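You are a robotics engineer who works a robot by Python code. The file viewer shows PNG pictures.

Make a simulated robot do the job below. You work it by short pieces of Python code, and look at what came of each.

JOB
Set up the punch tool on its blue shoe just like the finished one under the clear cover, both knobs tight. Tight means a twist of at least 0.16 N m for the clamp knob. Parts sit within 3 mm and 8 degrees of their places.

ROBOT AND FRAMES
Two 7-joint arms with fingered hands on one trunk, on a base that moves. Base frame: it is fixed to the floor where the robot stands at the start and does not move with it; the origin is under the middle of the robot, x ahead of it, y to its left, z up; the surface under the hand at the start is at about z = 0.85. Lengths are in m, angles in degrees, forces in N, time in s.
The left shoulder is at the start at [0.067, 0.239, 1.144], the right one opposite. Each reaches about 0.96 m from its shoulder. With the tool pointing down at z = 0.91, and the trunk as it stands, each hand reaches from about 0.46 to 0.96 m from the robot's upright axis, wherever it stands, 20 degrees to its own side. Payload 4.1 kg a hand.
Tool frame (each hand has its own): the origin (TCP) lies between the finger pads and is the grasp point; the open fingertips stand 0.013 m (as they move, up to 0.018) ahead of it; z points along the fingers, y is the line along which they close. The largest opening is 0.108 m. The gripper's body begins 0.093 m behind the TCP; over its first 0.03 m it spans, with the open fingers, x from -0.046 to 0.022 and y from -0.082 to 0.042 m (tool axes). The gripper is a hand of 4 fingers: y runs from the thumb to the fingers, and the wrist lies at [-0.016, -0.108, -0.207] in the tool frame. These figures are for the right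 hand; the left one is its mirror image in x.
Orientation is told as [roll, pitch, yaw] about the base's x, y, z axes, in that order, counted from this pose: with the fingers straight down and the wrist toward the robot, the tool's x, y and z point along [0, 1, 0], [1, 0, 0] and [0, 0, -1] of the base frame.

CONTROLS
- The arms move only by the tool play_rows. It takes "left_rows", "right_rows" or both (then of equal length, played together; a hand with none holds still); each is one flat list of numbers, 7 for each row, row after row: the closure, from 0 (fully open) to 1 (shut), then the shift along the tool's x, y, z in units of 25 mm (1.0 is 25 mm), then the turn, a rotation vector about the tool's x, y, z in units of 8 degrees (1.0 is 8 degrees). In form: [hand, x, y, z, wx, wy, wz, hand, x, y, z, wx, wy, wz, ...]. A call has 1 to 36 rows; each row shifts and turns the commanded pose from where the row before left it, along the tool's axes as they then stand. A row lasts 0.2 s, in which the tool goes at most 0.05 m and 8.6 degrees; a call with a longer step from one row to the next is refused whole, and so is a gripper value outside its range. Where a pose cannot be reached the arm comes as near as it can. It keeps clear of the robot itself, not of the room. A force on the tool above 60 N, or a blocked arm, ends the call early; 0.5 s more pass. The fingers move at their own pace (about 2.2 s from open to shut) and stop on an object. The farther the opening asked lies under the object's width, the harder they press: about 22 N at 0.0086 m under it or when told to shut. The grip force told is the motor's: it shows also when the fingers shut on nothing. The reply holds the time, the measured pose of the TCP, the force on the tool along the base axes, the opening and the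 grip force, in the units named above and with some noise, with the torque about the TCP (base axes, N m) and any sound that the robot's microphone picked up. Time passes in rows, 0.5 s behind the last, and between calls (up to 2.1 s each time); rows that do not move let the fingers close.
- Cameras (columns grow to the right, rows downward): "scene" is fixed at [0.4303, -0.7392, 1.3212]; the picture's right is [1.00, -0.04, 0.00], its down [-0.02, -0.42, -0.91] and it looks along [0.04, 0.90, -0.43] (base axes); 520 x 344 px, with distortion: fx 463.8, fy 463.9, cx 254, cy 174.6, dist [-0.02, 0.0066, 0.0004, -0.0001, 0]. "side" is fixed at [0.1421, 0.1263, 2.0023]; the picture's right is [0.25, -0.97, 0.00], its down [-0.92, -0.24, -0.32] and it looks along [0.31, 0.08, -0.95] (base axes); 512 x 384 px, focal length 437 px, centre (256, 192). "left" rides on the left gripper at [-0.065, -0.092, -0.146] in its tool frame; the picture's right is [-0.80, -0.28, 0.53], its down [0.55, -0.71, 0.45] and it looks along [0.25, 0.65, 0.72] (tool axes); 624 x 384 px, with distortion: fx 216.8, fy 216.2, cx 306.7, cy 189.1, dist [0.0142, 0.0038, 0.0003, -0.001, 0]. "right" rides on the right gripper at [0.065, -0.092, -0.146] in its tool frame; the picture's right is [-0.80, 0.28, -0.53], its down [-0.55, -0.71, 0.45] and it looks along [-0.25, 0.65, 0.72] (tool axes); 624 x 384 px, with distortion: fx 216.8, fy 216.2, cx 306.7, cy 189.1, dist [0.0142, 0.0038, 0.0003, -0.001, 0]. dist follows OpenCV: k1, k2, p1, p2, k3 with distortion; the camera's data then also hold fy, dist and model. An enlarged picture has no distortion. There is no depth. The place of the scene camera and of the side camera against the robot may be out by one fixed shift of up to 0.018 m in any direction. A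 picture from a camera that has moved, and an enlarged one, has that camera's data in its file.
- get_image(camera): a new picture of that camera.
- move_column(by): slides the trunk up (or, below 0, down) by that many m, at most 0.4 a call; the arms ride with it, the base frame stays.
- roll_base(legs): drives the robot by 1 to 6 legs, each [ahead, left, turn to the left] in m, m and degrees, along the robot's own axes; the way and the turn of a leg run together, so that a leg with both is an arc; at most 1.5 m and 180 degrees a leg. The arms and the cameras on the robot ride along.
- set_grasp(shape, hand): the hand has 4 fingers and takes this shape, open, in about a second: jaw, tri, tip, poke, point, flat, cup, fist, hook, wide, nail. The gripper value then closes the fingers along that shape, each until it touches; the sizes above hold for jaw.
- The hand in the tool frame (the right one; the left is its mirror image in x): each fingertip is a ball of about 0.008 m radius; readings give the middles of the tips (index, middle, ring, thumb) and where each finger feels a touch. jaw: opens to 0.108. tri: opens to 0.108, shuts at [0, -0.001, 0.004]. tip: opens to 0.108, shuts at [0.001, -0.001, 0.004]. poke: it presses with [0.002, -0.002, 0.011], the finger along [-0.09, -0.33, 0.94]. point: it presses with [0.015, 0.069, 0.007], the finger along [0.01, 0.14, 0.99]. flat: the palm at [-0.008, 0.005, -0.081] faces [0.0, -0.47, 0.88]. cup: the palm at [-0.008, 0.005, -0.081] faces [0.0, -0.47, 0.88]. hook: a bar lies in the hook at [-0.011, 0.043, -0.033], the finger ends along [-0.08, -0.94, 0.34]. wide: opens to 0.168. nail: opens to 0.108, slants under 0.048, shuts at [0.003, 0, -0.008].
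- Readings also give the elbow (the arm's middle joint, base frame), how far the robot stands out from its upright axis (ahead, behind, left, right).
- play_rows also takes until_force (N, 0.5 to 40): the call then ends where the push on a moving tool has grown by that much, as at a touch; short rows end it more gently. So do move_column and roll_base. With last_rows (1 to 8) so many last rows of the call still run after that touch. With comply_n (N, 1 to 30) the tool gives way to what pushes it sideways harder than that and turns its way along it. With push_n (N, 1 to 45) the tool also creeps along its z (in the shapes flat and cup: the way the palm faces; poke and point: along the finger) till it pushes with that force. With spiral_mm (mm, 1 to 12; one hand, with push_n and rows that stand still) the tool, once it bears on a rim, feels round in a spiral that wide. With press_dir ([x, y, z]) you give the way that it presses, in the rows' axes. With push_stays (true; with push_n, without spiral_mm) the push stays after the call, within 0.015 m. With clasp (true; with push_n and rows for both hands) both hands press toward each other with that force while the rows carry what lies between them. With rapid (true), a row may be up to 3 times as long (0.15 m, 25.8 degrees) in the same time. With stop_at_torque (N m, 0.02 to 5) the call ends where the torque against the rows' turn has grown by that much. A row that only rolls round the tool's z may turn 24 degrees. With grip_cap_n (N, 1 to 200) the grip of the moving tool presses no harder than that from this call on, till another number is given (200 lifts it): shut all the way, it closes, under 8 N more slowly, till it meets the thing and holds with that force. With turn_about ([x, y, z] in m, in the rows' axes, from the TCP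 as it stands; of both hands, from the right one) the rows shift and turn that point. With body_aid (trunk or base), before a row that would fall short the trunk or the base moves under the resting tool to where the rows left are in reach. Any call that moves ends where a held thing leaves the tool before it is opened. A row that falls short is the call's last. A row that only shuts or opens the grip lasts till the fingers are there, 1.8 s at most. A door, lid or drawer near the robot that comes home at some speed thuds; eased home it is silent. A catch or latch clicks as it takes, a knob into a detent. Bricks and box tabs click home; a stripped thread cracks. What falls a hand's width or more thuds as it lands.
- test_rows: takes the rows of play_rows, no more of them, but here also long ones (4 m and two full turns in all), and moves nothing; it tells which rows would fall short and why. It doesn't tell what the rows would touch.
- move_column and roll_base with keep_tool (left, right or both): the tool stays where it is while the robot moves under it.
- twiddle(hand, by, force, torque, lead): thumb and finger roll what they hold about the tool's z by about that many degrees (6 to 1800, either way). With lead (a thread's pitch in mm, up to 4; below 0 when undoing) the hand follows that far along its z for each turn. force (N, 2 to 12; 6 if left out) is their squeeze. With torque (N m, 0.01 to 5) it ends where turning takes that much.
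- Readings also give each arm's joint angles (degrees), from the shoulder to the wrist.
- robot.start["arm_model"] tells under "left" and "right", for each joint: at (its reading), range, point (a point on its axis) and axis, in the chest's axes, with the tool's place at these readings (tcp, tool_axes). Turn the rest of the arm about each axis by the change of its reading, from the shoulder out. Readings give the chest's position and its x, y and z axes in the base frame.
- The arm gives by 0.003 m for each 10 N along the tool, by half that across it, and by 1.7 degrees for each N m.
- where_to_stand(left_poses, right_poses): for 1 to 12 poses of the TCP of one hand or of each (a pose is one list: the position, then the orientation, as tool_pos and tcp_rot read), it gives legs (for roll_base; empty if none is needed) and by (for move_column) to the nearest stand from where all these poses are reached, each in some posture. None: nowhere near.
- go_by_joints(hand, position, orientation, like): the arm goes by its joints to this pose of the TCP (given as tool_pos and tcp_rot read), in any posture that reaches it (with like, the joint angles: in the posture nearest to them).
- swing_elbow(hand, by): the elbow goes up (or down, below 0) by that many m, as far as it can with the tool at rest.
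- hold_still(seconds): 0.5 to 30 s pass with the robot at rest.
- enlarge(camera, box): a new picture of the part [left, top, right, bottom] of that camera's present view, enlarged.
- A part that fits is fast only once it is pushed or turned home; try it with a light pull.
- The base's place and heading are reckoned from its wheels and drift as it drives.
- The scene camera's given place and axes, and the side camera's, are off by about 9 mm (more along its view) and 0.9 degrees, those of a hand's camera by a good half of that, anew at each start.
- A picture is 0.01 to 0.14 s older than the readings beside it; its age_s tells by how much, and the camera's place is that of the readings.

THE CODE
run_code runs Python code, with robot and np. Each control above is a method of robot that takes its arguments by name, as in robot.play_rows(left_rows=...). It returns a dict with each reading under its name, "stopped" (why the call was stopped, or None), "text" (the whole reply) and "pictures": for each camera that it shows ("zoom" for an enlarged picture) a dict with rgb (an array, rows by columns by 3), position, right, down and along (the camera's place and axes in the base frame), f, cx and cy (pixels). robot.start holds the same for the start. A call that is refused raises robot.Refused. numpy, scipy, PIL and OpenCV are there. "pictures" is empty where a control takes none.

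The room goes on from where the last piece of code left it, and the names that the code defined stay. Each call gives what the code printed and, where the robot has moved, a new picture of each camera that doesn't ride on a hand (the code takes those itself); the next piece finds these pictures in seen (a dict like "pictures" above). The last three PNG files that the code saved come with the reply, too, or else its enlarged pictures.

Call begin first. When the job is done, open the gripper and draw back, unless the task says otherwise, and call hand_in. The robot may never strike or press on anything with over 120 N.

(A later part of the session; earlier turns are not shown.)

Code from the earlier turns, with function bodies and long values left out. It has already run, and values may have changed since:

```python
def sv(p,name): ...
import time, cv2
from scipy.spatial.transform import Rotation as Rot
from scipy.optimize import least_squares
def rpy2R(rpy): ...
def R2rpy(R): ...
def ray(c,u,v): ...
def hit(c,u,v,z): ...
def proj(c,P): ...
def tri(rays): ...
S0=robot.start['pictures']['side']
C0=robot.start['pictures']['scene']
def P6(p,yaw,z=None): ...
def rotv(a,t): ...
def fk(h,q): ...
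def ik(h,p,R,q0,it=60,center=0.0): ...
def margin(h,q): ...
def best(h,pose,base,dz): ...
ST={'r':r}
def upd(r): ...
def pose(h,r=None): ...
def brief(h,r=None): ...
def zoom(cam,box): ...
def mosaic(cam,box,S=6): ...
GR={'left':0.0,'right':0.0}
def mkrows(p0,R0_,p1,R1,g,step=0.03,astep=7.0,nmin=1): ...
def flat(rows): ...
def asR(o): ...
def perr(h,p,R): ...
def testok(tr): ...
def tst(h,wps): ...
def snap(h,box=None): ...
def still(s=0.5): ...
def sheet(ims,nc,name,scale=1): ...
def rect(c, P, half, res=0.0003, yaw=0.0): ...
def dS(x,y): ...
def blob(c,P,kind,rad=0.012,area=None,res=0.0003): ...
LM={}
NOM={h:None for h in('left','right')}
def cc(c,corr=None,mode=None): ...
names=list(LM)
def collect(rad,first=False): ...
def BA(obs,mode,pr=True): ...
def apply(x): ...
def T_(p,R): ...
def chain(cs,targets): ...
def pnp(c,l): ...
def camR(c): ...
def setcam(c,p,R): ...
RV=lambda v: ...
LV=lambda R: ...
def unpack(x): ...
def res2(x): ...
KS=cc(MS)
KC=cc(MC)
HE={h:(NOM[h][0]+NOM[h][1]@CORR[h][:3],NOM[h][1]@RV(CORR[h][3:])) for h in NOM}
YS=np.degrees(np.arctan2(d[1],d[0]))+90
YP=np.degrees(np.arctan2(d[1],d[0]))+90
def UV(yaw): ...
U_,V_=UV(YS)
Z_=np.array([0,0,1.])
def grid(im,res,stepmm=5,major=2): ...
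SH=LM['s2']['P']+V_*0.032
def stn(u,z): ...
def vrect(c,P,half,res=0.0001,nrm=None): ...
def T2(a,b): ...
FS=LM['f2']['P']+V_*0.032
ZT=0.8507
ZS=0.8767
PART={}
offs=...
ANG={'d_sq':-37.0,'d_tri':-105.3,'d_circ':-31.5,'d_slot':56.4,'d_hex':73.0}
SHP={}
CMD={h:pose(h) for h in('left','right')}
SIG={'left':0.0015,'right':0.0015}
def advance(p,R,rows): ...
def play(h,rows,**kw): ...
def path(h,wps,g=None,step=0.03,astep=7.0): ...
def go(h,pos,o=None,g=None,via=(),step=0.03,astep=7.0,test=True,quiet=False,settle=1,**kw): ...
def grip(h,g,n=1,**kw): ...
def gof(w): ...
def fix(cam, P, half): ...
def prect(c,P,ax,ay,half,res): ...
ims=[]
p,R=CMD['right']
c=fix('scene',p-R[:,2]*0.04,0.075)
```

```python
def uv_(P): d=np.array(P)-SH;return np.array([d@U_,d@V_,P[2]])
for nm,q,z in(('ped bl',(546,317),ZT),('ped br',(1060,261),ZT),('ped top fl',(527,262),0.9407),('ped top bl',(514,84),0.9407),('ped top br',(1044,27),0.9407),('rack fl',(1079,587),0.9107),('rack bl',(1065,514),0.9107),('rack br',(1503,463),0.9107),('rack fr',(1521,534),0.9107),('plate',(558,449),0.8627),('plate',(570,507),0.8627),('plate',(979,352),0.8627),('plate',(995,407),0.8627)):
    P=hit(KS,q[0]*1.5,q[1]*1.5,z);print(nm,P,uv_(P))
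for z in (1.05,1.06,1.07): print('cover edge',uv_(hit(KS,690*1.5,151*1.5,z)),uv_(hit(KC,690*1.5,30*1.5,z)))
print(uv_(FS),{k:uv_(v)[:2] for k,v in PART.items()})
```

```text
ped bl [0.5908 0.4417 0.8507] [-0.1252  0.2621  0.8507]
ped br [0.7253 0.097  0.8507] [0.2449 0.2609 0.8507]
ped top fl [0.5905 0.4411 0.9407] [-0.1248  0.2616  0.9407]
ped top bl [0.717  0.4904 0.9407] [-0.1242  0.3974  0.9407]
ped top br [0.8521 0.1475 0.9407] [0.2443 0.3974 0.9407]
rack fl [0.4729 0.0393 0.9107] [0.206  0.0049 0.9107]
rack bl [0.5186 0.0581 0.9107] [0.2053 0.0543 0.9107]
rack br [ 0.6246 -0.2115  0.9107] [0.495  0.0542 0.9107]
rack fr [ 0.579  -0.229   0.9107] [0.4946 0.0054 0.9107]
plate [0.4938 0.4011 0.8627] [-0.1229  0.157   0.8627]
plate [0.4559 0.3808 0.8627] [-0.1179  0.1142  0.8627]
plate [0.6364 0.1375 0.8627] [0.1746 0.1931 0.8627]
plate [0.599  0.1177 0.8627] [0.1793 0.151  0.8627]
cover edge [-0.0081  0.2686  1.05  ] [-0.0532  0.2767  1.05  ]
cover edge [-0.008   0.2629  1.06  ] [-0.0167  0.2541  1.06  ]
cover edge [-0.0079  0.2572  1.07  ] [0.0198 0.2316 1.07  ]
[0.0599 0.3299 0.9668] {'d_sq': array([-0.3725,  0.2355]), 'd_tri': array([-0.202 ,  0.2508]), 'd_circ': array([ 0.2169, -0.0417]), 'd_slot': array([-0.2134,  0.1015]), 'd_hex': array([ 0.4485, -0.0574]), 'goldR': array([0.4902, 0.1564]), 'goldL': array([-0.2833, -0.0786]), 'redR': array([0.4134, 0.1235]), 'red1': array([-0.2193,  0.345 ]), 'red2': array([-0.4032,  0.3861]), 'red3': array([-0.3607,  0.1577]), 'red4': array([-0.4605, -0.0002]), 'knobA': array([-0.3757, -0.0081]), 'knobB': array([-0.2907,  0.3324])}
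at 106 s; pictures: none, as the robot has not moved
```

```python
def hand_spheres(h,w,shape='tri'):
    d=(w-0.042)/2;S=[]
    for x,y,z,r_,k in[(-0.003,-0.030,0.0033,0.0085,1),(-0.002,-0.034,-0.009,0.009,.9),(-0.002,-0.039,-0.021,0.011,.8),(0,-0.041,-0.04,0.011,.6),(0,-0.043,-0.057,0.014,.4),(0.005,-0.035,-0.08,0.02,.2)]: S.append((x,y-d*k,z,r_))
    for x in((0.0095,-0.009) if shape=='tri' else (0.002,)):
        for y,z,r_,k in[(0.03,0.0037,0.0085,1),(0.045,-0.008,0.0095,.8),(0.051,-0.023,0.009,.6),(0.056,-0.038,0.0105,.4),(0.045,-0.062,0.01,.2),(0.032,-0.088,0.011,0)]: S.append((x,y+d*k,z,r_))
    for x in((-0.029,) if shape=='tri' else (-0.029,-0.01)):
        for y,z,r_ in[(0.026,-0.039,0.0105),(0.01,-0.042,0.009),(-0.005,-0.044,0.0095),(-0.008,-0.06,0.009),(0.028,-0.065,0.01)]: S.append((x,y,z,r_))
    for x in(-0.028,0.004):
        for y in(-0.06,-0.02,0.024): S.append((x,y,-0.108,0.02))
    S+=[(0.069,-0.093,-0.15,0.028),(-0.01,-0.06,-0.145,0.05),(-0.016,-0.108,-0.207,0.065)]
    S=np.array(S)
    if h=='left': S[:,0]*=-1
    return S
BOX={'ped':(-0.125,0.245,0.2615,0.3975,1.065),'rack':(0.205,0.495,0.005,0.0545,0.9107),'shoe':(-0.165,0.165,-0.054,0.046,0.8667),'shoetop':(-0.15,0.15,-0.046,0.04,ZS),'plate0':(-0.123,0.18,0.114,0.193,0.8627)}
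CYL={'postL':(stn(-0.132,0.917),0.008),'postR':(stn(0.132,0.917),0.008)}
PN=['tri','hex','slot','sq','circ']
for i,n in enumerate(PN): PART['p_'+n]=LM['k%d'%i]['P']-Z_*0.0003
def clear(h,p,o,w,skip=(),shape='tri'):
    S=hand_spheres(h,w,shape);W=np.array(p)+S[:,:3]@asR(o).T;r_=S[:,3];out={}
    Q=np.stack([(W-SH)@U_,(W-SH)@V_,W[:,2]],1)
    out['table']=(W[:,2]-r_-ZT).min()
    for k,(u0,u1,v0,v1,z) in BOX.items():
        d=np.stack([np.maximum(np.maximum(u0-Q[:,0],Q[:,0]-u1),0),np.maximum(np.maximum(v0-Q[:,1],Q[:,1]-v1),0),np.maximum(Q[:,2]-z,0)],1)
        out[k]=(np.linalg.norm(d,axis=1)-r_).min()
    C=dict(CYL);C.update({k:(v,0.021 if k[:2]=='d_' else 0.015) for k,v in PART.items()})
    for k,(c,rad) in C.items():
        d=np.stack([np.maximum(np.linalg.norm(W[:,:2]-c[:2],axis=1)-rad,0),np.maximum(W[:,2]-c[2],0)],1);out[k]=(np.linalg.norm(d,axis=1)-r_).min()
    return [(k,round(float(v)*1000,1)) for k,v in sorted(out.items(),key=lambda a:a[1]) if k not in skip][:3]
BASE=(-0.1,0.1187,9.8)
seeds={h:[[20,40,-30,110,20,-70,50],[35,55,-40,110,75,-60,-10],[16,3,-35,111,-28,-110,70]] for h in('left','right')}
def reach(h,p,yaw,dz=0.257):
    o=best(h,list(p)+[0,0,yaw],BASE,dz);return None if o is None else (int(o[0]),np.round(o[1]).astype(int).tolist())
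for k,hs in(('d_circ',('left','right')),('d_hex',('right',)),('d_tri',('left',)),('d_slot',('left',)),('d_sq',('left',))):
    for h in hs:
        for m in range(-2,4):
            yaw=YS+ANG[k]+90*m
            if abs(yaw)>125: continue
            p=PART[k]-Z_*0.003
            print(k,h,round(yaw,1),'place at',round(YS+90*m,1),clear(h,p,yaw,0.042,(k,'table')),reach(h,p,yaw))
for h in('left','right'):
    for u in(-0.132,-0.044,0.044,0.132):
        print(h,u,[(y,reach(h,stn(u,0.9),YS+y)) for y in(-90,0,90)])
```

```text
d_circ left -100.0 place at -68.5 [('rack', 10.1), ('shoe', 17.8), ('p_tri', 21.6)] (26, [55, 4, -75, 67, 82, -51, -48])
d_circ left -10.0 place at 21.5 [('rack', -10.5), ('p_tri', -6.1), ('p_hex', 24.5)] (21, [37, -1, -77, 77, 0, -70, 71])
d_circ left 80.0 place at 111.5 [('shoe', 4.6), ('shoetop', 14.4), ('rack', 16.0)] None
d_circ right -100.0 place at -68.5 [('shoe', 16.0), ('rack', 23.2), ('shoetop', 24.5)] (3, [18, -20, 0, 73, -51, -109, 115])
d_circ right -10.0 place at 21.5 [('rack', -10.5), ('p_tri', -6.3), ('p_hex', 24.7)] (36, [2, 17, -37, 106, -17, -78, 61])
d_circ right 80.0 place at 111.5 [('rack', -2.1), ('shoe', 4.4), ('shoetop', 14.1)] (37, [22, 49, -51, 107, 62, -47, -25])
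d_hex right -85.5 place at -158.5 [('rack', 38.3), ('p_sq', 44.4), ('p_circ', 54.6)] (21, [17, 0, 10, 78, -40, -94, 87])
d_hex right 4.5 place at -68.5 [('rack', -4.4), ('p_circ', 6.0), ('p_sq', 34.2)] (42, [2, 49, -29, 101, 17, -50, 46])
d_hex right 94.5 place at 21.5 [('rack', 16.6), ('p_sq', 33.4), ('p_circ', 33.7)] (48, [25, 56, -36, 77, 100, -67, -83])
d_tri left -83.8 place at 21.5 [('ped', 16.1), ('plate0', 45.5), ('red1', 55.7)] None
d_tri left 6.2 place at 111.5 [('red1', 28.1), ('ped', 42.6), ('knobB', 68.2)] (54, [29, 32, -42, 75, 22, -50, 39])
d_tri left 96.2 place at 201.5 [('ped', -28.0), ('red1', 52.4), ('knobB', 52.8)] (26, [44, 4, -19, 37, -15, -89, 110])
d_slot left -102.1 place at -158.5 [('shoe', 20.5), ('shoetop', 30.8), ('plate0', 49.0)] (43, [39, 45, -54, 78, 99, -72, -88])
d_slot left -12.1 place at -68.5 [('plate0', 50.0), ('shoe', 66.3), ('d_tri', 74.5)] (40, [11, 41, -39, 103, 23, -51, 26])
d_slot left 77.9 place at 21.5 [('shoe', 32.7), ('shoetop', 40.8), ('postL', 63.3)] (21, [12, -1, -16, 84, -34, -93, 84])
d_sq left -105.5 place at -68.5 [('red3', 22.4), ('knobB', 82.5), ('red2', 100.6)] None
d_sq left -15.5 place at 21.5 [('red3', 36.8), ('knobB', 55.8), ('red2', 94.6)] (69, [25, 49, -36, 74, 65, -40, -13])
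d_sq left 74.5 place at 111.5 [('red3', 32.4), ('red2', 89.4), ('knobB', 99.3)] (37, [24, 16, -8, 65, -16, -77, 77])
left -0.132 [(-90, (29, [24, 49, -53, 114, 62, -51, -25])), (0, (30, [0, 17, -40, 114, -17, -82, 55])), (90, (2, [11, -21, -10, 83, -53, -112, 108]))]
left -0.044 [(-90, (34, [30, 39, -59, 110, 55, -53, -16])), (0, (29, [7, 8, -46, 106, -21, -85, 60])), (90, None)]
left 0.044 [(-90, (41, [36, 29, -63, 102, 51, -54, -10])), (0, (26, [17, 4, -55, 95, -19, -89, 70])), (90, None)]
left 0.132 [(-90, (42, [45, 20, -71, 92, 50, -49, -3])), (0, (21, [29, -2, -64, 83, -12, -90, 82])), (90, None)]
right -0.132 [(-90, None), (0, (23, [30, 1, -73, 89, -7, -82, 72])), (90, (37, [51, 14, -76, 89, 67, -51, -25]))]
right -0.044 [(-90, None), (0, (32, [23, 9, -65, 98, -8, -80, 63])), (90, (47, [48, 25, -72, 95, 71, -52, -32]))]
right 0.044 [(-90, (2, [18, -20, -30, 70, -42, -111, 110])), (0, (38, [17, 16, -55, 105, -6, -77, 52])), (90, (46, [42, 32, -63, 98, 75, -58, -43]))]
right 0.132 [(-90, (6, [15, -16, -22, 78, -45, -106, 99])), (0, (35, [14, 24, -48, 109, 0, -72, 46])), (90, (46, [39, 40, -58, 97, 83, -61, -53]))]
at 106 s; pictures: none, as the robot has not moved
```

```python
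ACTIVE=set(names)
def hcam(h,c,p,R):
    return setcam(c,p+R@HE[h][0],R@HE[h][1])
def locate(h,pr=True,extra=None,store=True):
    still(0.5);c=snap(h);pc,Rc=CMD[h];pm,Rm=pose(h)
    pk=None
    Rk=camR(c)@NOM[h][1].T;pk=c['position']-Rk@NOM[h][0]
    sg=SIG[h];wts=np.array([1/sg**2,1/0.0009**2,1/0.0009**2]);p0=(wts[:,None]*np.array([pc,pm,pk])).sum(0)/wts.sum()
    wr=np.array([1/(0.17 if sg<0.002 else 0.5)**2,1/0.13**2,1/0.13**2]);R0m=Rot.from_matrix([Rc,Rm,Rk]).mean(wr).as_matrix()
    k=hcam(h,c,p0,R0m);ob=[]
    for n in sorted(ACTIVE):
        L_=LM[n]
        if (L_['P']-k['position'])@k['along']<0.05: continue
        uv=proj(k,L_['P'])[0]
        if not(5<uv[0]<619 and 5<uv[1]<379): continue
        b=blob(k,L_['P'],L_['kind'],0.004,L_['area'])
        if b and abs(b[2]/L_['area']-1)<0.18: ob.append((n,proj(k,b[1])[0]))
    def f(x):
        out=[x[:3]*np.sqrt(wts.sum())*0.8,np.degrees(x[3:])*np.sqrt(wr.sum())*0.8]
        if ob:
            kk=hcam(h,c,p0+x[:3],RV(x[3:])@R0m);out.append(((proj(kk,np.array([LM[n]['P'] for n,_ in ob]))-np.array([u for _,u in ob]))/0.12).ravel())
        return np.concatenate(out)
    s=least_squares(f,np.zeros(6),loss='cauchy',f_scale=2.5,x_scale=0.001)
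    p=p0+s.x[:3];R=RV(s.x[3:])@R0m
    e=np.linalg.norm(s.fun[6:].reshape(-1,2),axis=1)*0.12 if ob else []
    if pr: print('locate',h,p,np.round(R2rpy(R),2),'vs cmd mm',np.round((p-pc)*1000,2),{n:round(float(a),2) for (n,_),a in zip(ob,e)})
    if store: CMD[h]=(p,R);SIG[h]=0.0005 if len(ob)>=2 else 0.0007
    ST['img']=hcam(h,c,p,R)
    return p,R
def hz(h,P,half,T=None):
    p,R=T or CMD[h];base=dict(robot.start['pictures'][h]);k=hcam(h,base,p,R);uv=proj(k,P)[0];d=(np.array(P)-k['position'])@k['along']
    hh=max(half*k['f']/d,32);hw=hh*624/384;u=np.clip(uv[0],hw,624-hw);v=np.clip(uv[1],hh,384-hh)
    z=dict(zoom(h,[u-hw,v-hh,u+hw,v+hh]));z['cam']=h;return hcam(h,z,p,R)
def draw(c,polys,S=1.0,crop=None):
    im=c['rgb']
    if S!=1: im=cv2.resize(im,None,fx=S,fy=S,interpolation=cv2.INTER_CUBIC)
    im=np.ascontiguousarray(im).copy()
    for P,col in polys:
        uv=(proj(c,P)+0.5)*S-0.5
        cv2.polylines(im,[np.round(uv*16).astype(np.int32)],False,col,1,cv2.LINE_AA,4)
    return im
def sqr(c,yaw,a,b=None):
    u,v=UV(yaw);b=b or a;return np.array([c+u*sx*a/2+v*sy*b/2 for sx,sy in((1,1),(-1,1),(-1,-1),(1,-1),(1,1))])
def circ(c,r_,R=np.eye(3)):
    t=np.linspace(0,2*np.pi,49);return np.array(c)+np.stack([np.cos(t),np.sin(t),0*t],1)@R.T*r_
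def diewire(top,yaw,col=(255,255,0)):
    a=sqr(top-Z_*0.001,yaw,0.03);b=sqr(top-Z_*0.021,yaw,0.03)
    return [(a,col),(b,col)]+[(np.array([a[i],b[i]]),col) for i in range(4)]
h='right';k_='d_hex';yaw=YS+ANG[k_]
go(h,PART[k_]+Z_*0.085,yaw,g=gof(0.046),via=[([0.48,-0.18,1.03],yaw)])
locate(h)
sheet([draw(ST['img'],diewire(PART[k_],yaw)),draw(hz(h,PART[k_],0.04),diewire(PART[k_],yaw))],2,'a.png')
```

```text
right t 107.9 pos [ 0.5033 -0.21    0.959 ] rot [-0.2, 0.0, 94.4] F [-0.1, -0.2, -0.5] T [0.03, 0.01, 0.01] w 0.0438 g 0.0 q [38.5, 73.4, -60.0, 89.0, 120.0, -54.5, -81.4]  
    ["right joints allow a turn about the tool's z of: [30.0, -140.0]"]
locate right [ 0.5023 -0.2105  0.9591] [-0.16 -0.02 94.32] vs cmd mm [-1.4  -1.4   1.41] {'f0': 0.08, 'k0': 0.04, 'p1': 0.07, 'p2': 0.05, 's0': 0.14, 's1': 0.17, 's3': 0.04}
at 108 s; pictures: scene, side, a.png
```

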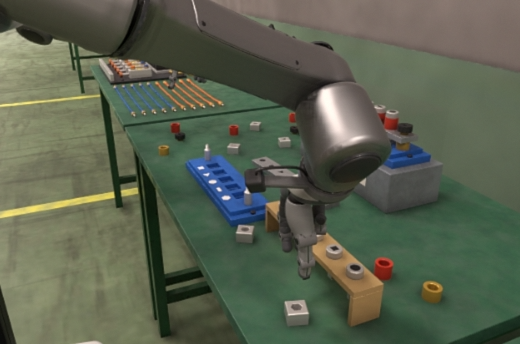

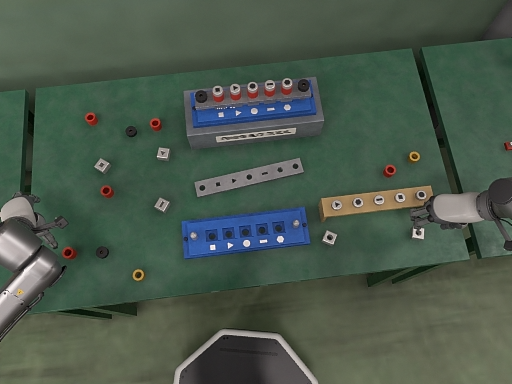

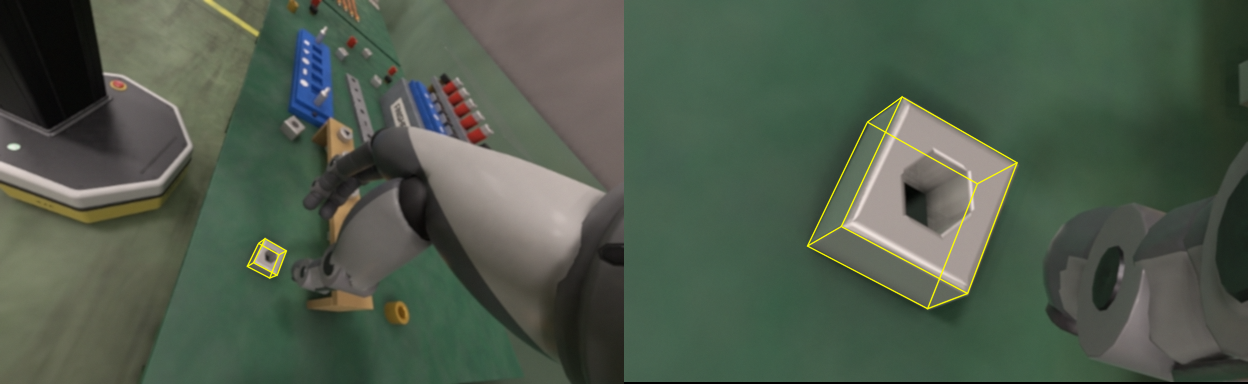

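```python
def balls(h,c):
    p,R=CMD[h];out=[]
    for i,t in enumerate(ST['r'][h+'_fingertips']):
        if t[2]<-0.03: continue
        q=p+R@np.array(t);d=q-c['position'];d/=np.linalg.norm(d);a=np.cross(d,Z_);a/=np.linalg.norm(a)
        out.append((circ(q,0.008,np.stack([a,np.cross(d,a),d],1)),(0,255,255)))
    return out
def look(h,polys,P=None,half=0.035,name='a.png',S=1.4,cams=('hand','scene'),bl=True):
    P=CMD[h][0] if P is None else P;ims=[];ST['views']={}
    for n in cams:
        c=hz(h,P,half) if n=='hand' else (hz(n,P,half) if n in('left','right') else fix(n,P,half));ST['views'][n]=c
        ims.append(draw(c,list(polys)+(balls(h,c) if bl else []),S*(1 if n!='scene' else 1.12)))
    sheet(ims,2 if len(ims)>1 else 1,name)
GZ=0.002
go(h,PART[k_]-Z_*GZ,yaw,step=0.012,via=[(PART[k_]+Z_*0.04,yaw)])
locate(h)
look(h,diewire(PART[k_],yaw))
```

```text
right t 110.7 pos [ 0.5045 -0.209   0.8713] rot [-0.1, -0.1, 94.5] F [-0.2, 0.1, -0.2] T [-0.05, -0.01, 0.02] w 0.0438 g 0.1 q [35.8, 64.3, -60.9, 77.2, 118.8, -53.7, -88.7]  
    ["right joints allow a turn about the tool's z of: [30.0, -130.0]"]
locate right [ 0.5038 -0.2083  0.8707] [ 0.01 -0.11 94.55] vs cmd mm [0.05 0.87 0.04] {'f4': 0.09, 'k0': 0.1, 's1': 0.1, 's3': 0.25}
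at 111 s; pictures: scene, side, a.png
```

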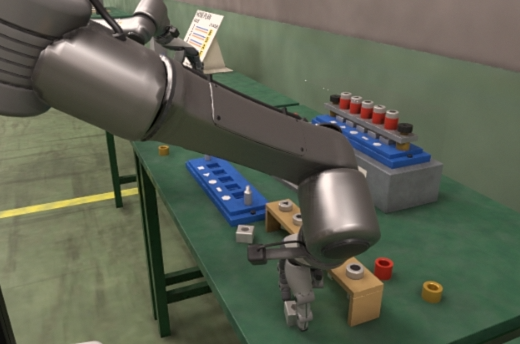

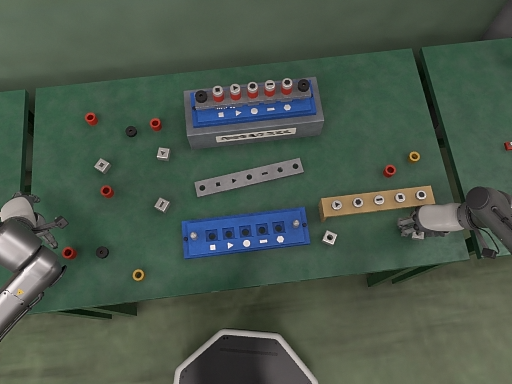

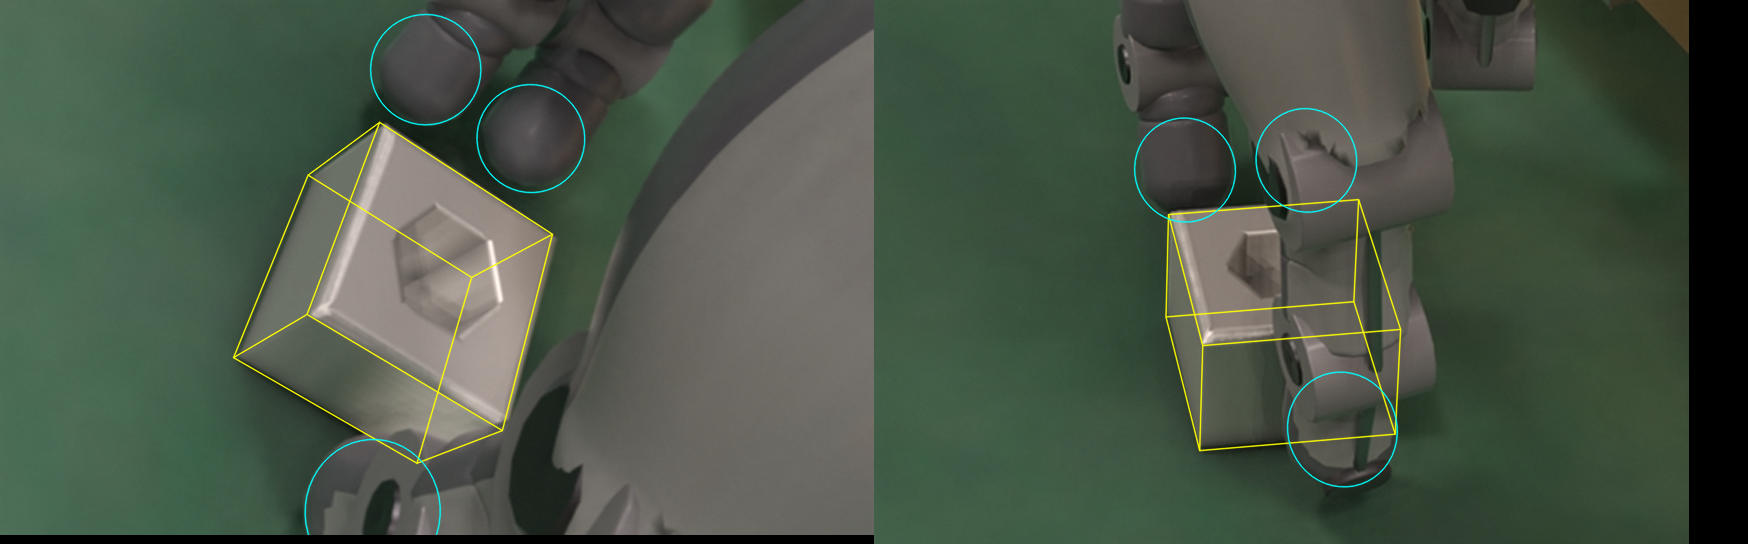

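```python
r=grip(h,1.0,2,grip_cap_n=14);brief(h);print(r['right_fingertips']);print(r['text'])
p,R=CMD[h];HELD={h:(R.T@(PART[k_]-p),R.T@RV([0,0,np.radians(yaw)]))}
go(h,p+Z_*0.02,step=0.008)
locate(h)
def heldpose(h):
    p,R=CMD[h];return p+R@HELD[h][0],R@HELD[h][1]
def diew(P,Rp,col=(255,255,0)):
    return [(P+w_@Rp.T,col) for w_,_ in diewire(np.zeros(3),0)]
look(h,diew(*heldpose(h)));brief(h)
```

```text
right t 112.7 pos [ 0.5042 -0.209   0.8712] rot [0.0, 0.0, 94.6] F [-0.23, -0.01, 0.06] T [0.02, 0.02, -0.02] w 0.0244 g 13.8 q [35.8, 64.3, -60.9, 77.2, 118.8, -53.7, -88.7]  
    ["right joints allow a turn about the tool's z of: [30.0, -130.0]", 'right_touch: [[0.0083, 0.0151, 0.005], [-0.0096, 0.0153, 0.0035], -, [-0.0009, -0.0155, 0.002]]']
[[0.0092, 0.0198, 0.0053], [-0.0101, 0.0208, 0.0045], [-0.0273, -0.0064, -0.0633], [-0.0009, -0.0209, 0.0031]]
clock: 112.7
left_tool_pos: [0.2691, 0.6792, 0.9994]
left_tcp_rot: [0.1, 0.1, 50.0]
left_contact_force: [0.4, -0.3, -0.2]
left_mean force: [-0.09, -0.12, -0.12]
left_ft_torque: [-0.01, -0.03, -0.01]
left_gripper_width: 0.1075
left_gripper_force: 0.0
left_shape: jaw
left_fingertips: [[-0.0086, 0.0615, 0.0032], [0.0099, 0.0623, 0.0036], [0.028, 0.062, 0.0008], [0.0068, -0.0612, 0.0029]]
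left_joint angles: [-9.6, 55.1, -14.4, 125.7, 12.7, -82.1, 75.7]
left_elbow: [-0.1482, 0.6689, 1.1779]
right_tool_pos: [0.5042, -0.209, 0.8712]
right_tcp_rot: [0.0, 0.0, 94.6]
right_contact_force: [-0.4, -0.9, 0.0]
right_mean force: [-0.23, -0.01, 0.06]
right_ft_torque: [0.02, 0.02, -0.02]
right_gripper_width: 0.0244
right_gripper_force: 13.8
right_shape: tri
right_fingertips: [[0.0092, 0.0198, 0.0053], [-0.0101, 0.0208, 0.0045], [-0.0273, -0.0064, -0.0633], [-0.0009, -0.0209, 0.0031]]
right_touch: [[0.0083, 0.0151, 0.005], [-0.0096, 0.0153, 0.0035], -, [-0.0009, -0.0155, 0.002]]
right_joint angles: [35.8, 64.3, -60.9, 77.2, 118.8, -53.7, -88.7]
right_elbow: [0.2526, -0.3779, 1.2758]
right joints allow a turn about the tool's z of: [30.0, -130.0]
trunk travel left (down, up): [-0.91, 0.03]
robot x, y, heading: [-0.1, 0.1187, 9.8]
stands out: [0.592, 0.289, 0.634, 0.623]
chest position: [-0.0937, 0.122, 1.4037]
chest axes: [[0.9853, 0.171, -0.0027], [-0.171, 0.9853, 0.0002], [0.0027, 0.0003, 1.0]]
right t 114.0 pos [ 0.5051 -0.2088  0.8901] rot [0.0, 0.0, 94.6] F [-0.2, 0.2, -1.3] T [0.02, 0.02, 0.01] w 0.0236 g 14.2 q [36.3, 66.5, -60.4, 80.4, 118.7, -54.0, -86.5]  
    ["right joints allow a turn about the tool's z of: [30.0, -130.0]", 'right_touch: [[0.0096, 0.015, 0.0041], [-0.0104, 0.0151, 0.0039], -, [-0.0019, -0.0155, 0.0028]]']
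locate right [ 0.5044 -0.2083  0.8907] [-0.01 -0.11 94.46] vs cmd mm [ 0.65 -0.04 -0.06] {'s0': 0.11, 's1': 0.09}
right t 114.5 pos [ 0.5049 -0.2088  0.8899] rot [0.0, 0.0, 94.6] F [-0.08, 0.13, -1.18] T [0.02, 0.0, 0.01] w 0.0236 g 13.9 q [36.3, 66.5, -60.4, 80.4, 118.7, -54.0, -86.5]  
    ['right_touch: [[0.0093, 0.015, 0.0045], [-0.0095, 0.015, 0.0044], -, [-0.0008, -0.0158, 0.003]]']
at 114 s; pictures: scene, side, a.png
```

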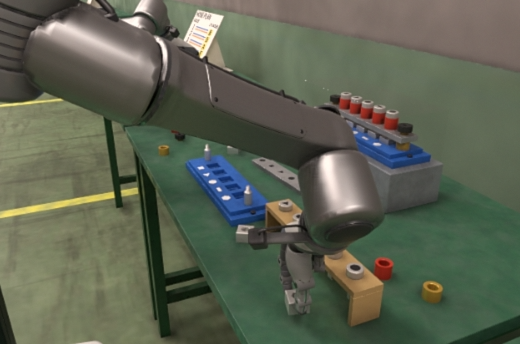

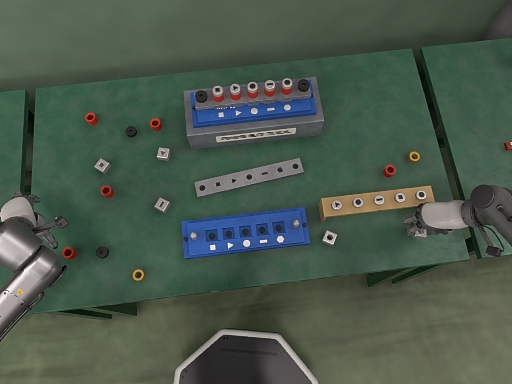

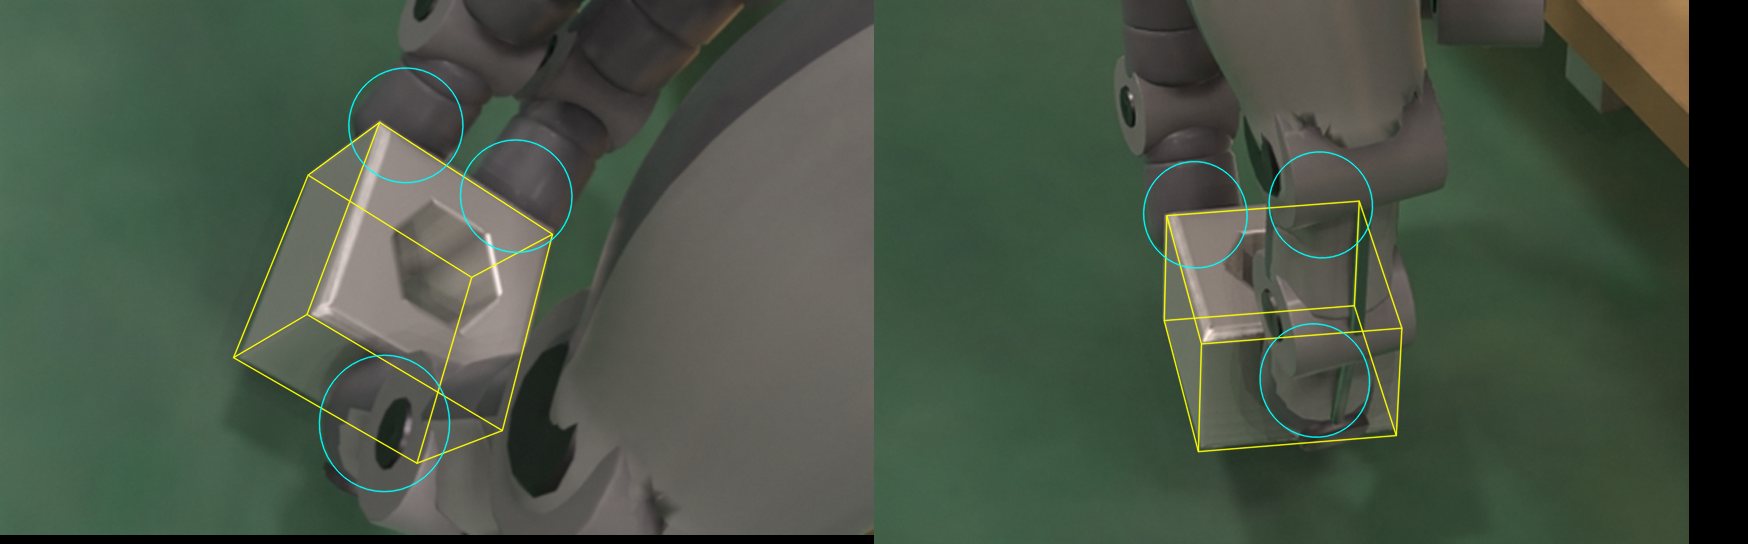

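```python
STU={'sq':-0.088,'tri':-0.044,'circ':0.0,'slot':0.044,'hex':0.088}
def tool_for(h,P,Rp):
    R=Rp@HELD[h][1].T;return P-R@HELD[h][0],R
def Rz(a): return RV([0,0,np.radians(a)])
ZD=0.8887
del PART['d_hex']
pf,Rf=tool_for(h,stn(0.088,ZD+0.002),Rz(YS));print(clear(h,pf,Rf,0.03))
ph,Rh=tool_for(h,stn(0.088,ZS+0.022+0.003),Rz(YS))
p,R=CMD[h]
go(h,ph,Rh,via=[([p[0],p[1],0.975],None),([ph[0],ph[1],0.975],Rh)],step=0.02,astep=5)
locate(h)
ph,Rh=tool_for(h,stn(0.088,ZS+0.022+0.003),Rz(YS));go(h,ph,Rh);locate(h)
def pocket(u,col=(255,0,0)): return [(sqr(stn(u,ZS),YS,0.0308),col)]
look(h,diew(*heldpose(h))+pocket(0.088),bl=False);print(uv_(heldpose(h)[0]))
```

```text
[('shoetop', -0.1), ('postR', 7.9), ('shoe', 9.9)]
right t 121.5 pos [0.4244 0.1468 0.8994] rot [-0.1, -0.2, 21.7] F [0.8, 0.8, -1.6] T [0.0, 0.04, 0.0] w 0.0238 g 14.5 q [24.2, 30.4, -65.6, 109.9, 0.2, -72.8, 65.8]  
    ["right joints allow a turn about the tool's z of: [80.0, -80.0]", 'right_touch: [[0.0099, 0.0135, 0.0051], [-0.0091, 0.0149, 0.0036], -, [-0.0017, -0.015, 0.0032]]']
locate right [0.4246 0.1476 0.9001] [-0.13 -0.12 21.78] vs cmd mm [-1.32  0.02  0.31] {'f1': 0.41, 'p0': 0.1, 'p4': 0.11, 's0': 0.13, 's1': 0.05, 's2': 0.04, 's3': 0.11, 's4': 0.6}
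right t 122.9 pos [0.4261 0.1478 0.9006] rot [-0.1, -0.2, 21.7] F [0.3, -0.3, -0.8] T [0.02, 0.03, 0.0] w 0.0235 g 13.6 q [24.2, 30.5, -65.5, 109.7, 0.4, -72.6, 65.7]  
    ["right joints allow a turn about the tool's z of: [80.0, -70.0]", 'right_touch: [[0.0098, 0.0145, 0.004], [-0.0095, 0.0153, 0.004], -, [-0.0006, -0.0161, 0.0032]]']
locate right [0.4261 0.1468 0.8999] [-0.16 -0.13 21.76] vs cmd mm [ 0.22 -0.76  0.12] {'f1': 0.34, 'p0': 0.06, 'p4': 0.1, 's0': 0.18, 's1': 0.1, 's2': 0.01, 's3': 0.2, 's4': 0.63}
[ 0.0888 -0.0001  0.9018]
at 123 s; pictures: scene, side, a.png
```

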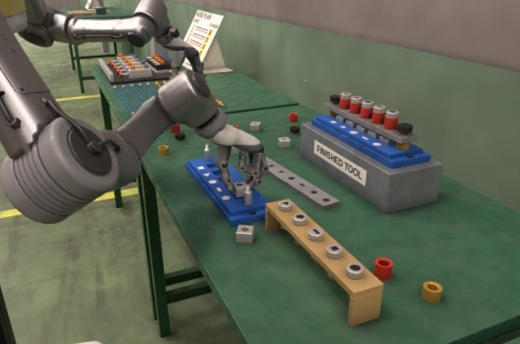

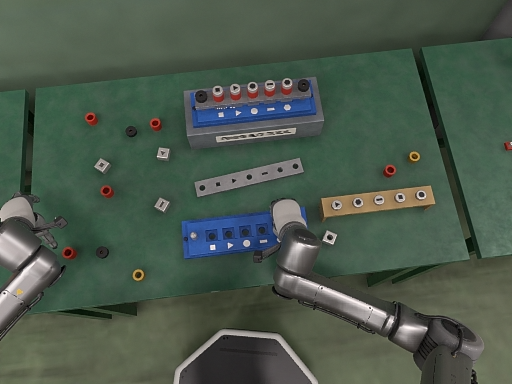

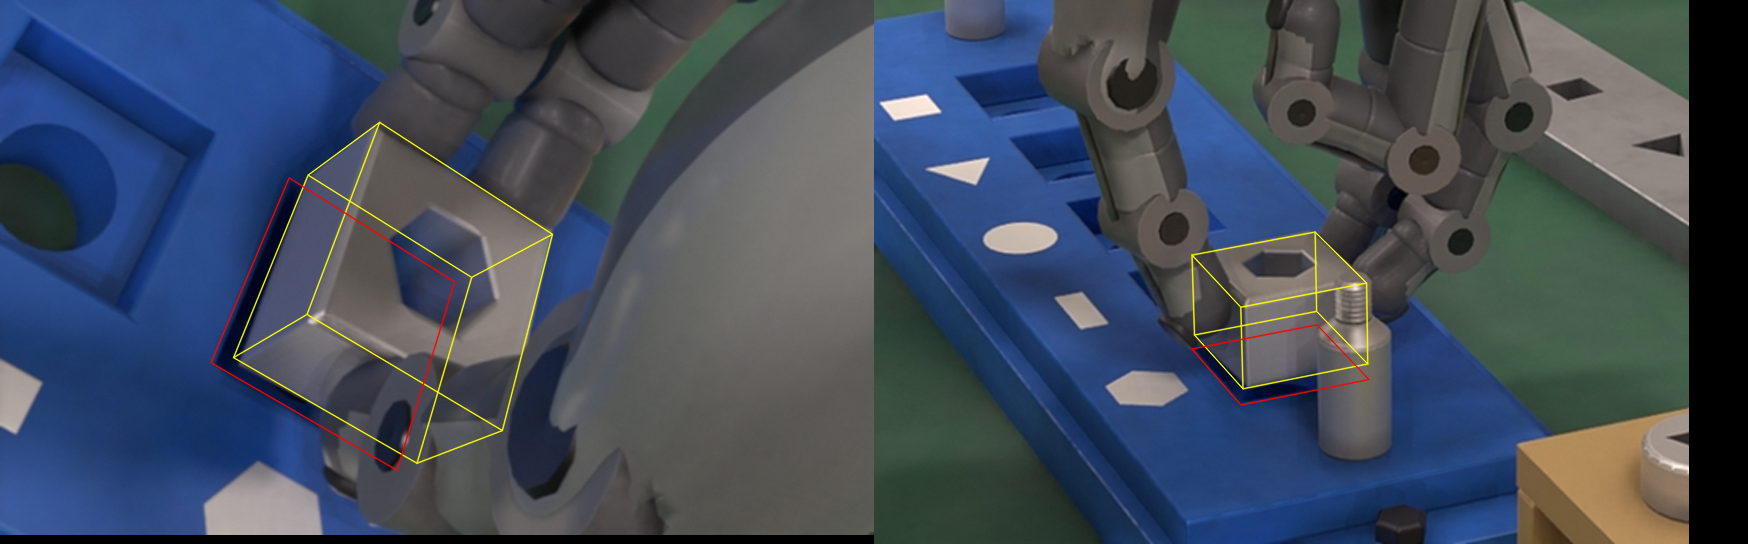

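```python
p,R=CMD[h]
go(h,p-U_*0.0005+V_*0.0005,Rh,quiet=True,test=False)
p,R=CMD[h]
r=go(h,p-Z_*0.0105,step=0.0015,until_force=5,test=False)
locate(h);brief(h);print(uv_(heldpose(h)[0]))
look(h,diew(*heldpose(h))+pocket(0.088),bl=False)
```

```text
right t 126.5 pos [0.4258 0.1462 0.8889] rot [0.3, -0.2, 21.2] F [0.0, 0.1, -1.0] T [0.05, 0.01, -0.06] w 0.024 g 13.8 q [23.5, 29.8, -65.5, 108.0, -0.6, -71.3, 66.3]  
    ["right joints allow a turn about the tool's z of: [80.0, -70.0]", 'right_touch: [[0.0104, 0.0132, 0.0043], [-0.0093, 0.0138, 0.0031], -, [-0.0002, -0.0158, 0.0022]]']
locate right [0.4257 0.1477 0.8896] [ 0.17 -0.16 21.18] vs cmd mm [-0.68  0.26  0.22] {'f1': 0.46, 'f3': 0.12, 'p0': 0.12, 'p4': 0.13, 's0': 0.07, 's1': 0.06, 's2': 0.08, 's3': 0.12}
right t 127.0 pos [0.4258 0.1462 0.8889] rot [0.3, -0.2, 21.2] F [-0.03, -0.88, -0.46] T [-0.04, -0.01, -0.04] w 0.0233 g 13.6 q [23.5, 29.8, -65.5, 108.0, -0.6, -71.3, 66.3]  
    ['right_touch: [[0.0102, 0.0145, 0.0037], [-0.009, 0.0151, 0.0036], -, [-0.0006, -0.0159, 0.0026]]']
[ 0.0878 -0.0001  0.8915]
at 127 s; pictures: scene, side, a.png
```

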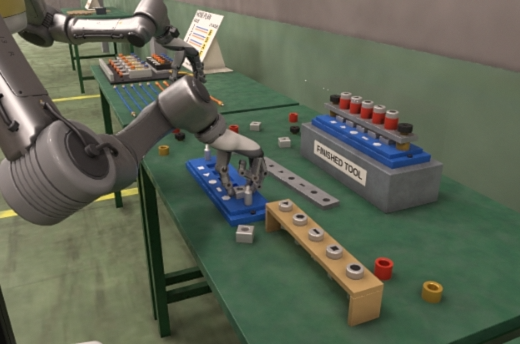

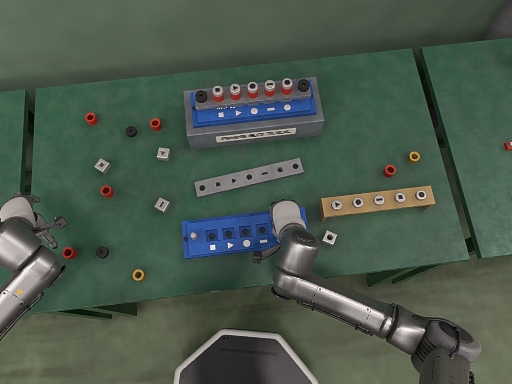

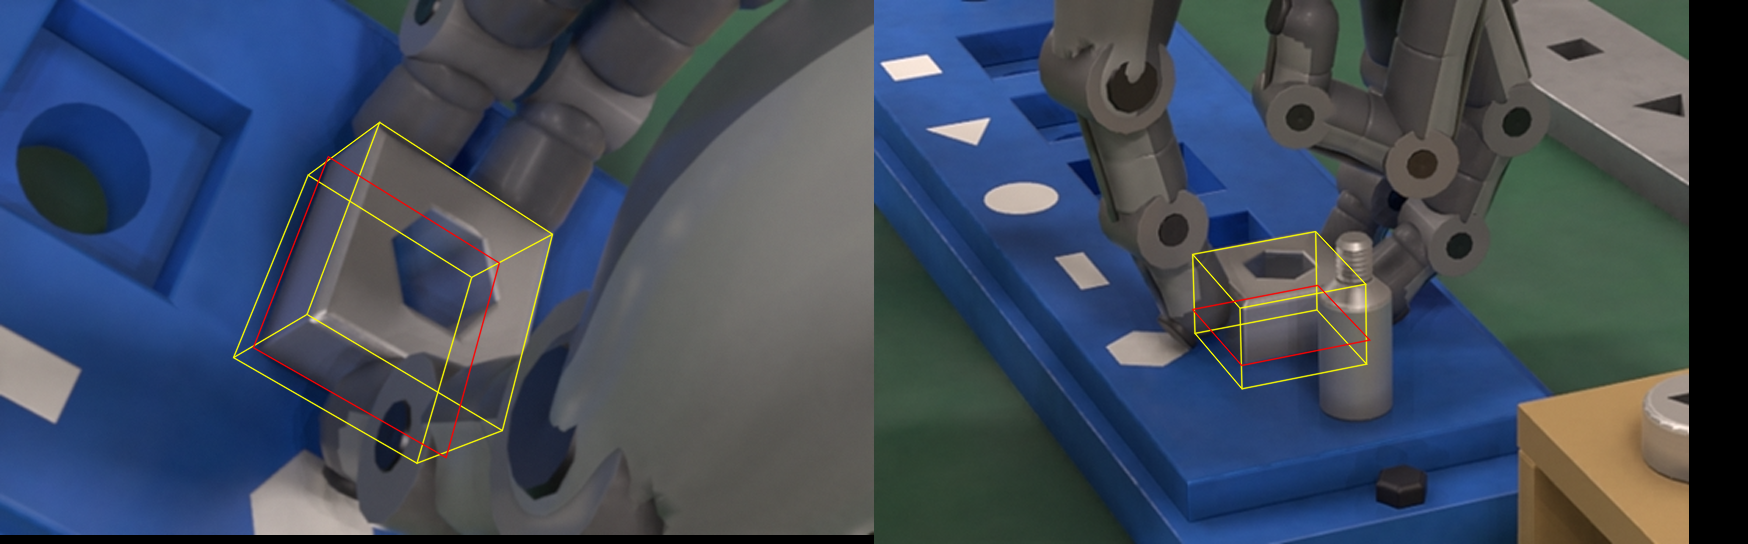

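```python
p,R=CMD[h]
r=go(h,p-Z_*0.0025,step=0.0008,until_force=3,test=False)
grip(h,gof(0.044),2);brief(h)
p,R=CMD[h];go(h,p+Z_*0.05,step=0.01,quiet=True);locate(h)
CYL['D_hex']=(stn(0.088,ZD),0.02)
look(h,diew(stn(0.088,ZD),Rz(YS))+pocket(0.088),P=stn(0.088,ZD),half=0.03,bl=False)
```

```text
right t 128.3 pos [0.4255 0.1462 0.8888] rot [0.2, -0.2, 21.3] F [0.4, 0.4, -1.1] T [0.0, 0.03, 0.0] w 0.0234 g 13.9 q [23.5, 29.8, -65.5, 108.1, -0.5, -71.3, 66.2] STOP: stopped in row 4 (right hand): the force on the tool changed by as much as was asked; the commanded pose now lies on the row's line, as far along as the tool got
    ["right joints allow a turn about the tool's z of: [80.0, -70.0]", "stopped in row 4 (right hand): the force on the tool changed by as much as was asked; the commanded pose now lies on the row's line, as far along as the tool got", 'right_touch: [[0.0087, 0.0136, 0.0044], [-0.0095, 0.0149, 0.0044], -, [-0.0012, -0.0157, 0.0035]]']
right t 129.9 pos [0.4254 0.1463 0.8889] rot [0.2, -0.2, 21.3] F [0.44, -0.11, -0.03] T [0.02, 0.01, 0.0] w 0.0423 g 0.0 q [23.5, 29.8, -65.5, 108.1, -0.6, -71.3, 66.2]  
    ["right joints allow a turn about the tool's z of: [80.0, -70.0]"]
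locate right [0.4254 0.1477 0.9395] [ 0.17 -0.2  21.22] vs cmd mm [-0.13  1.5   0.73] {'f0': 0.03, 'f1': 0.17, 'f3': 0.03, 'p0': 0.05, 'p4': 0.04, 's0': 0.09, 's1': 0.01, 's2': 0.08, 's3': 0.23, 's4': 0.18}
at 132 s; pictures: scene, side, a.png
```

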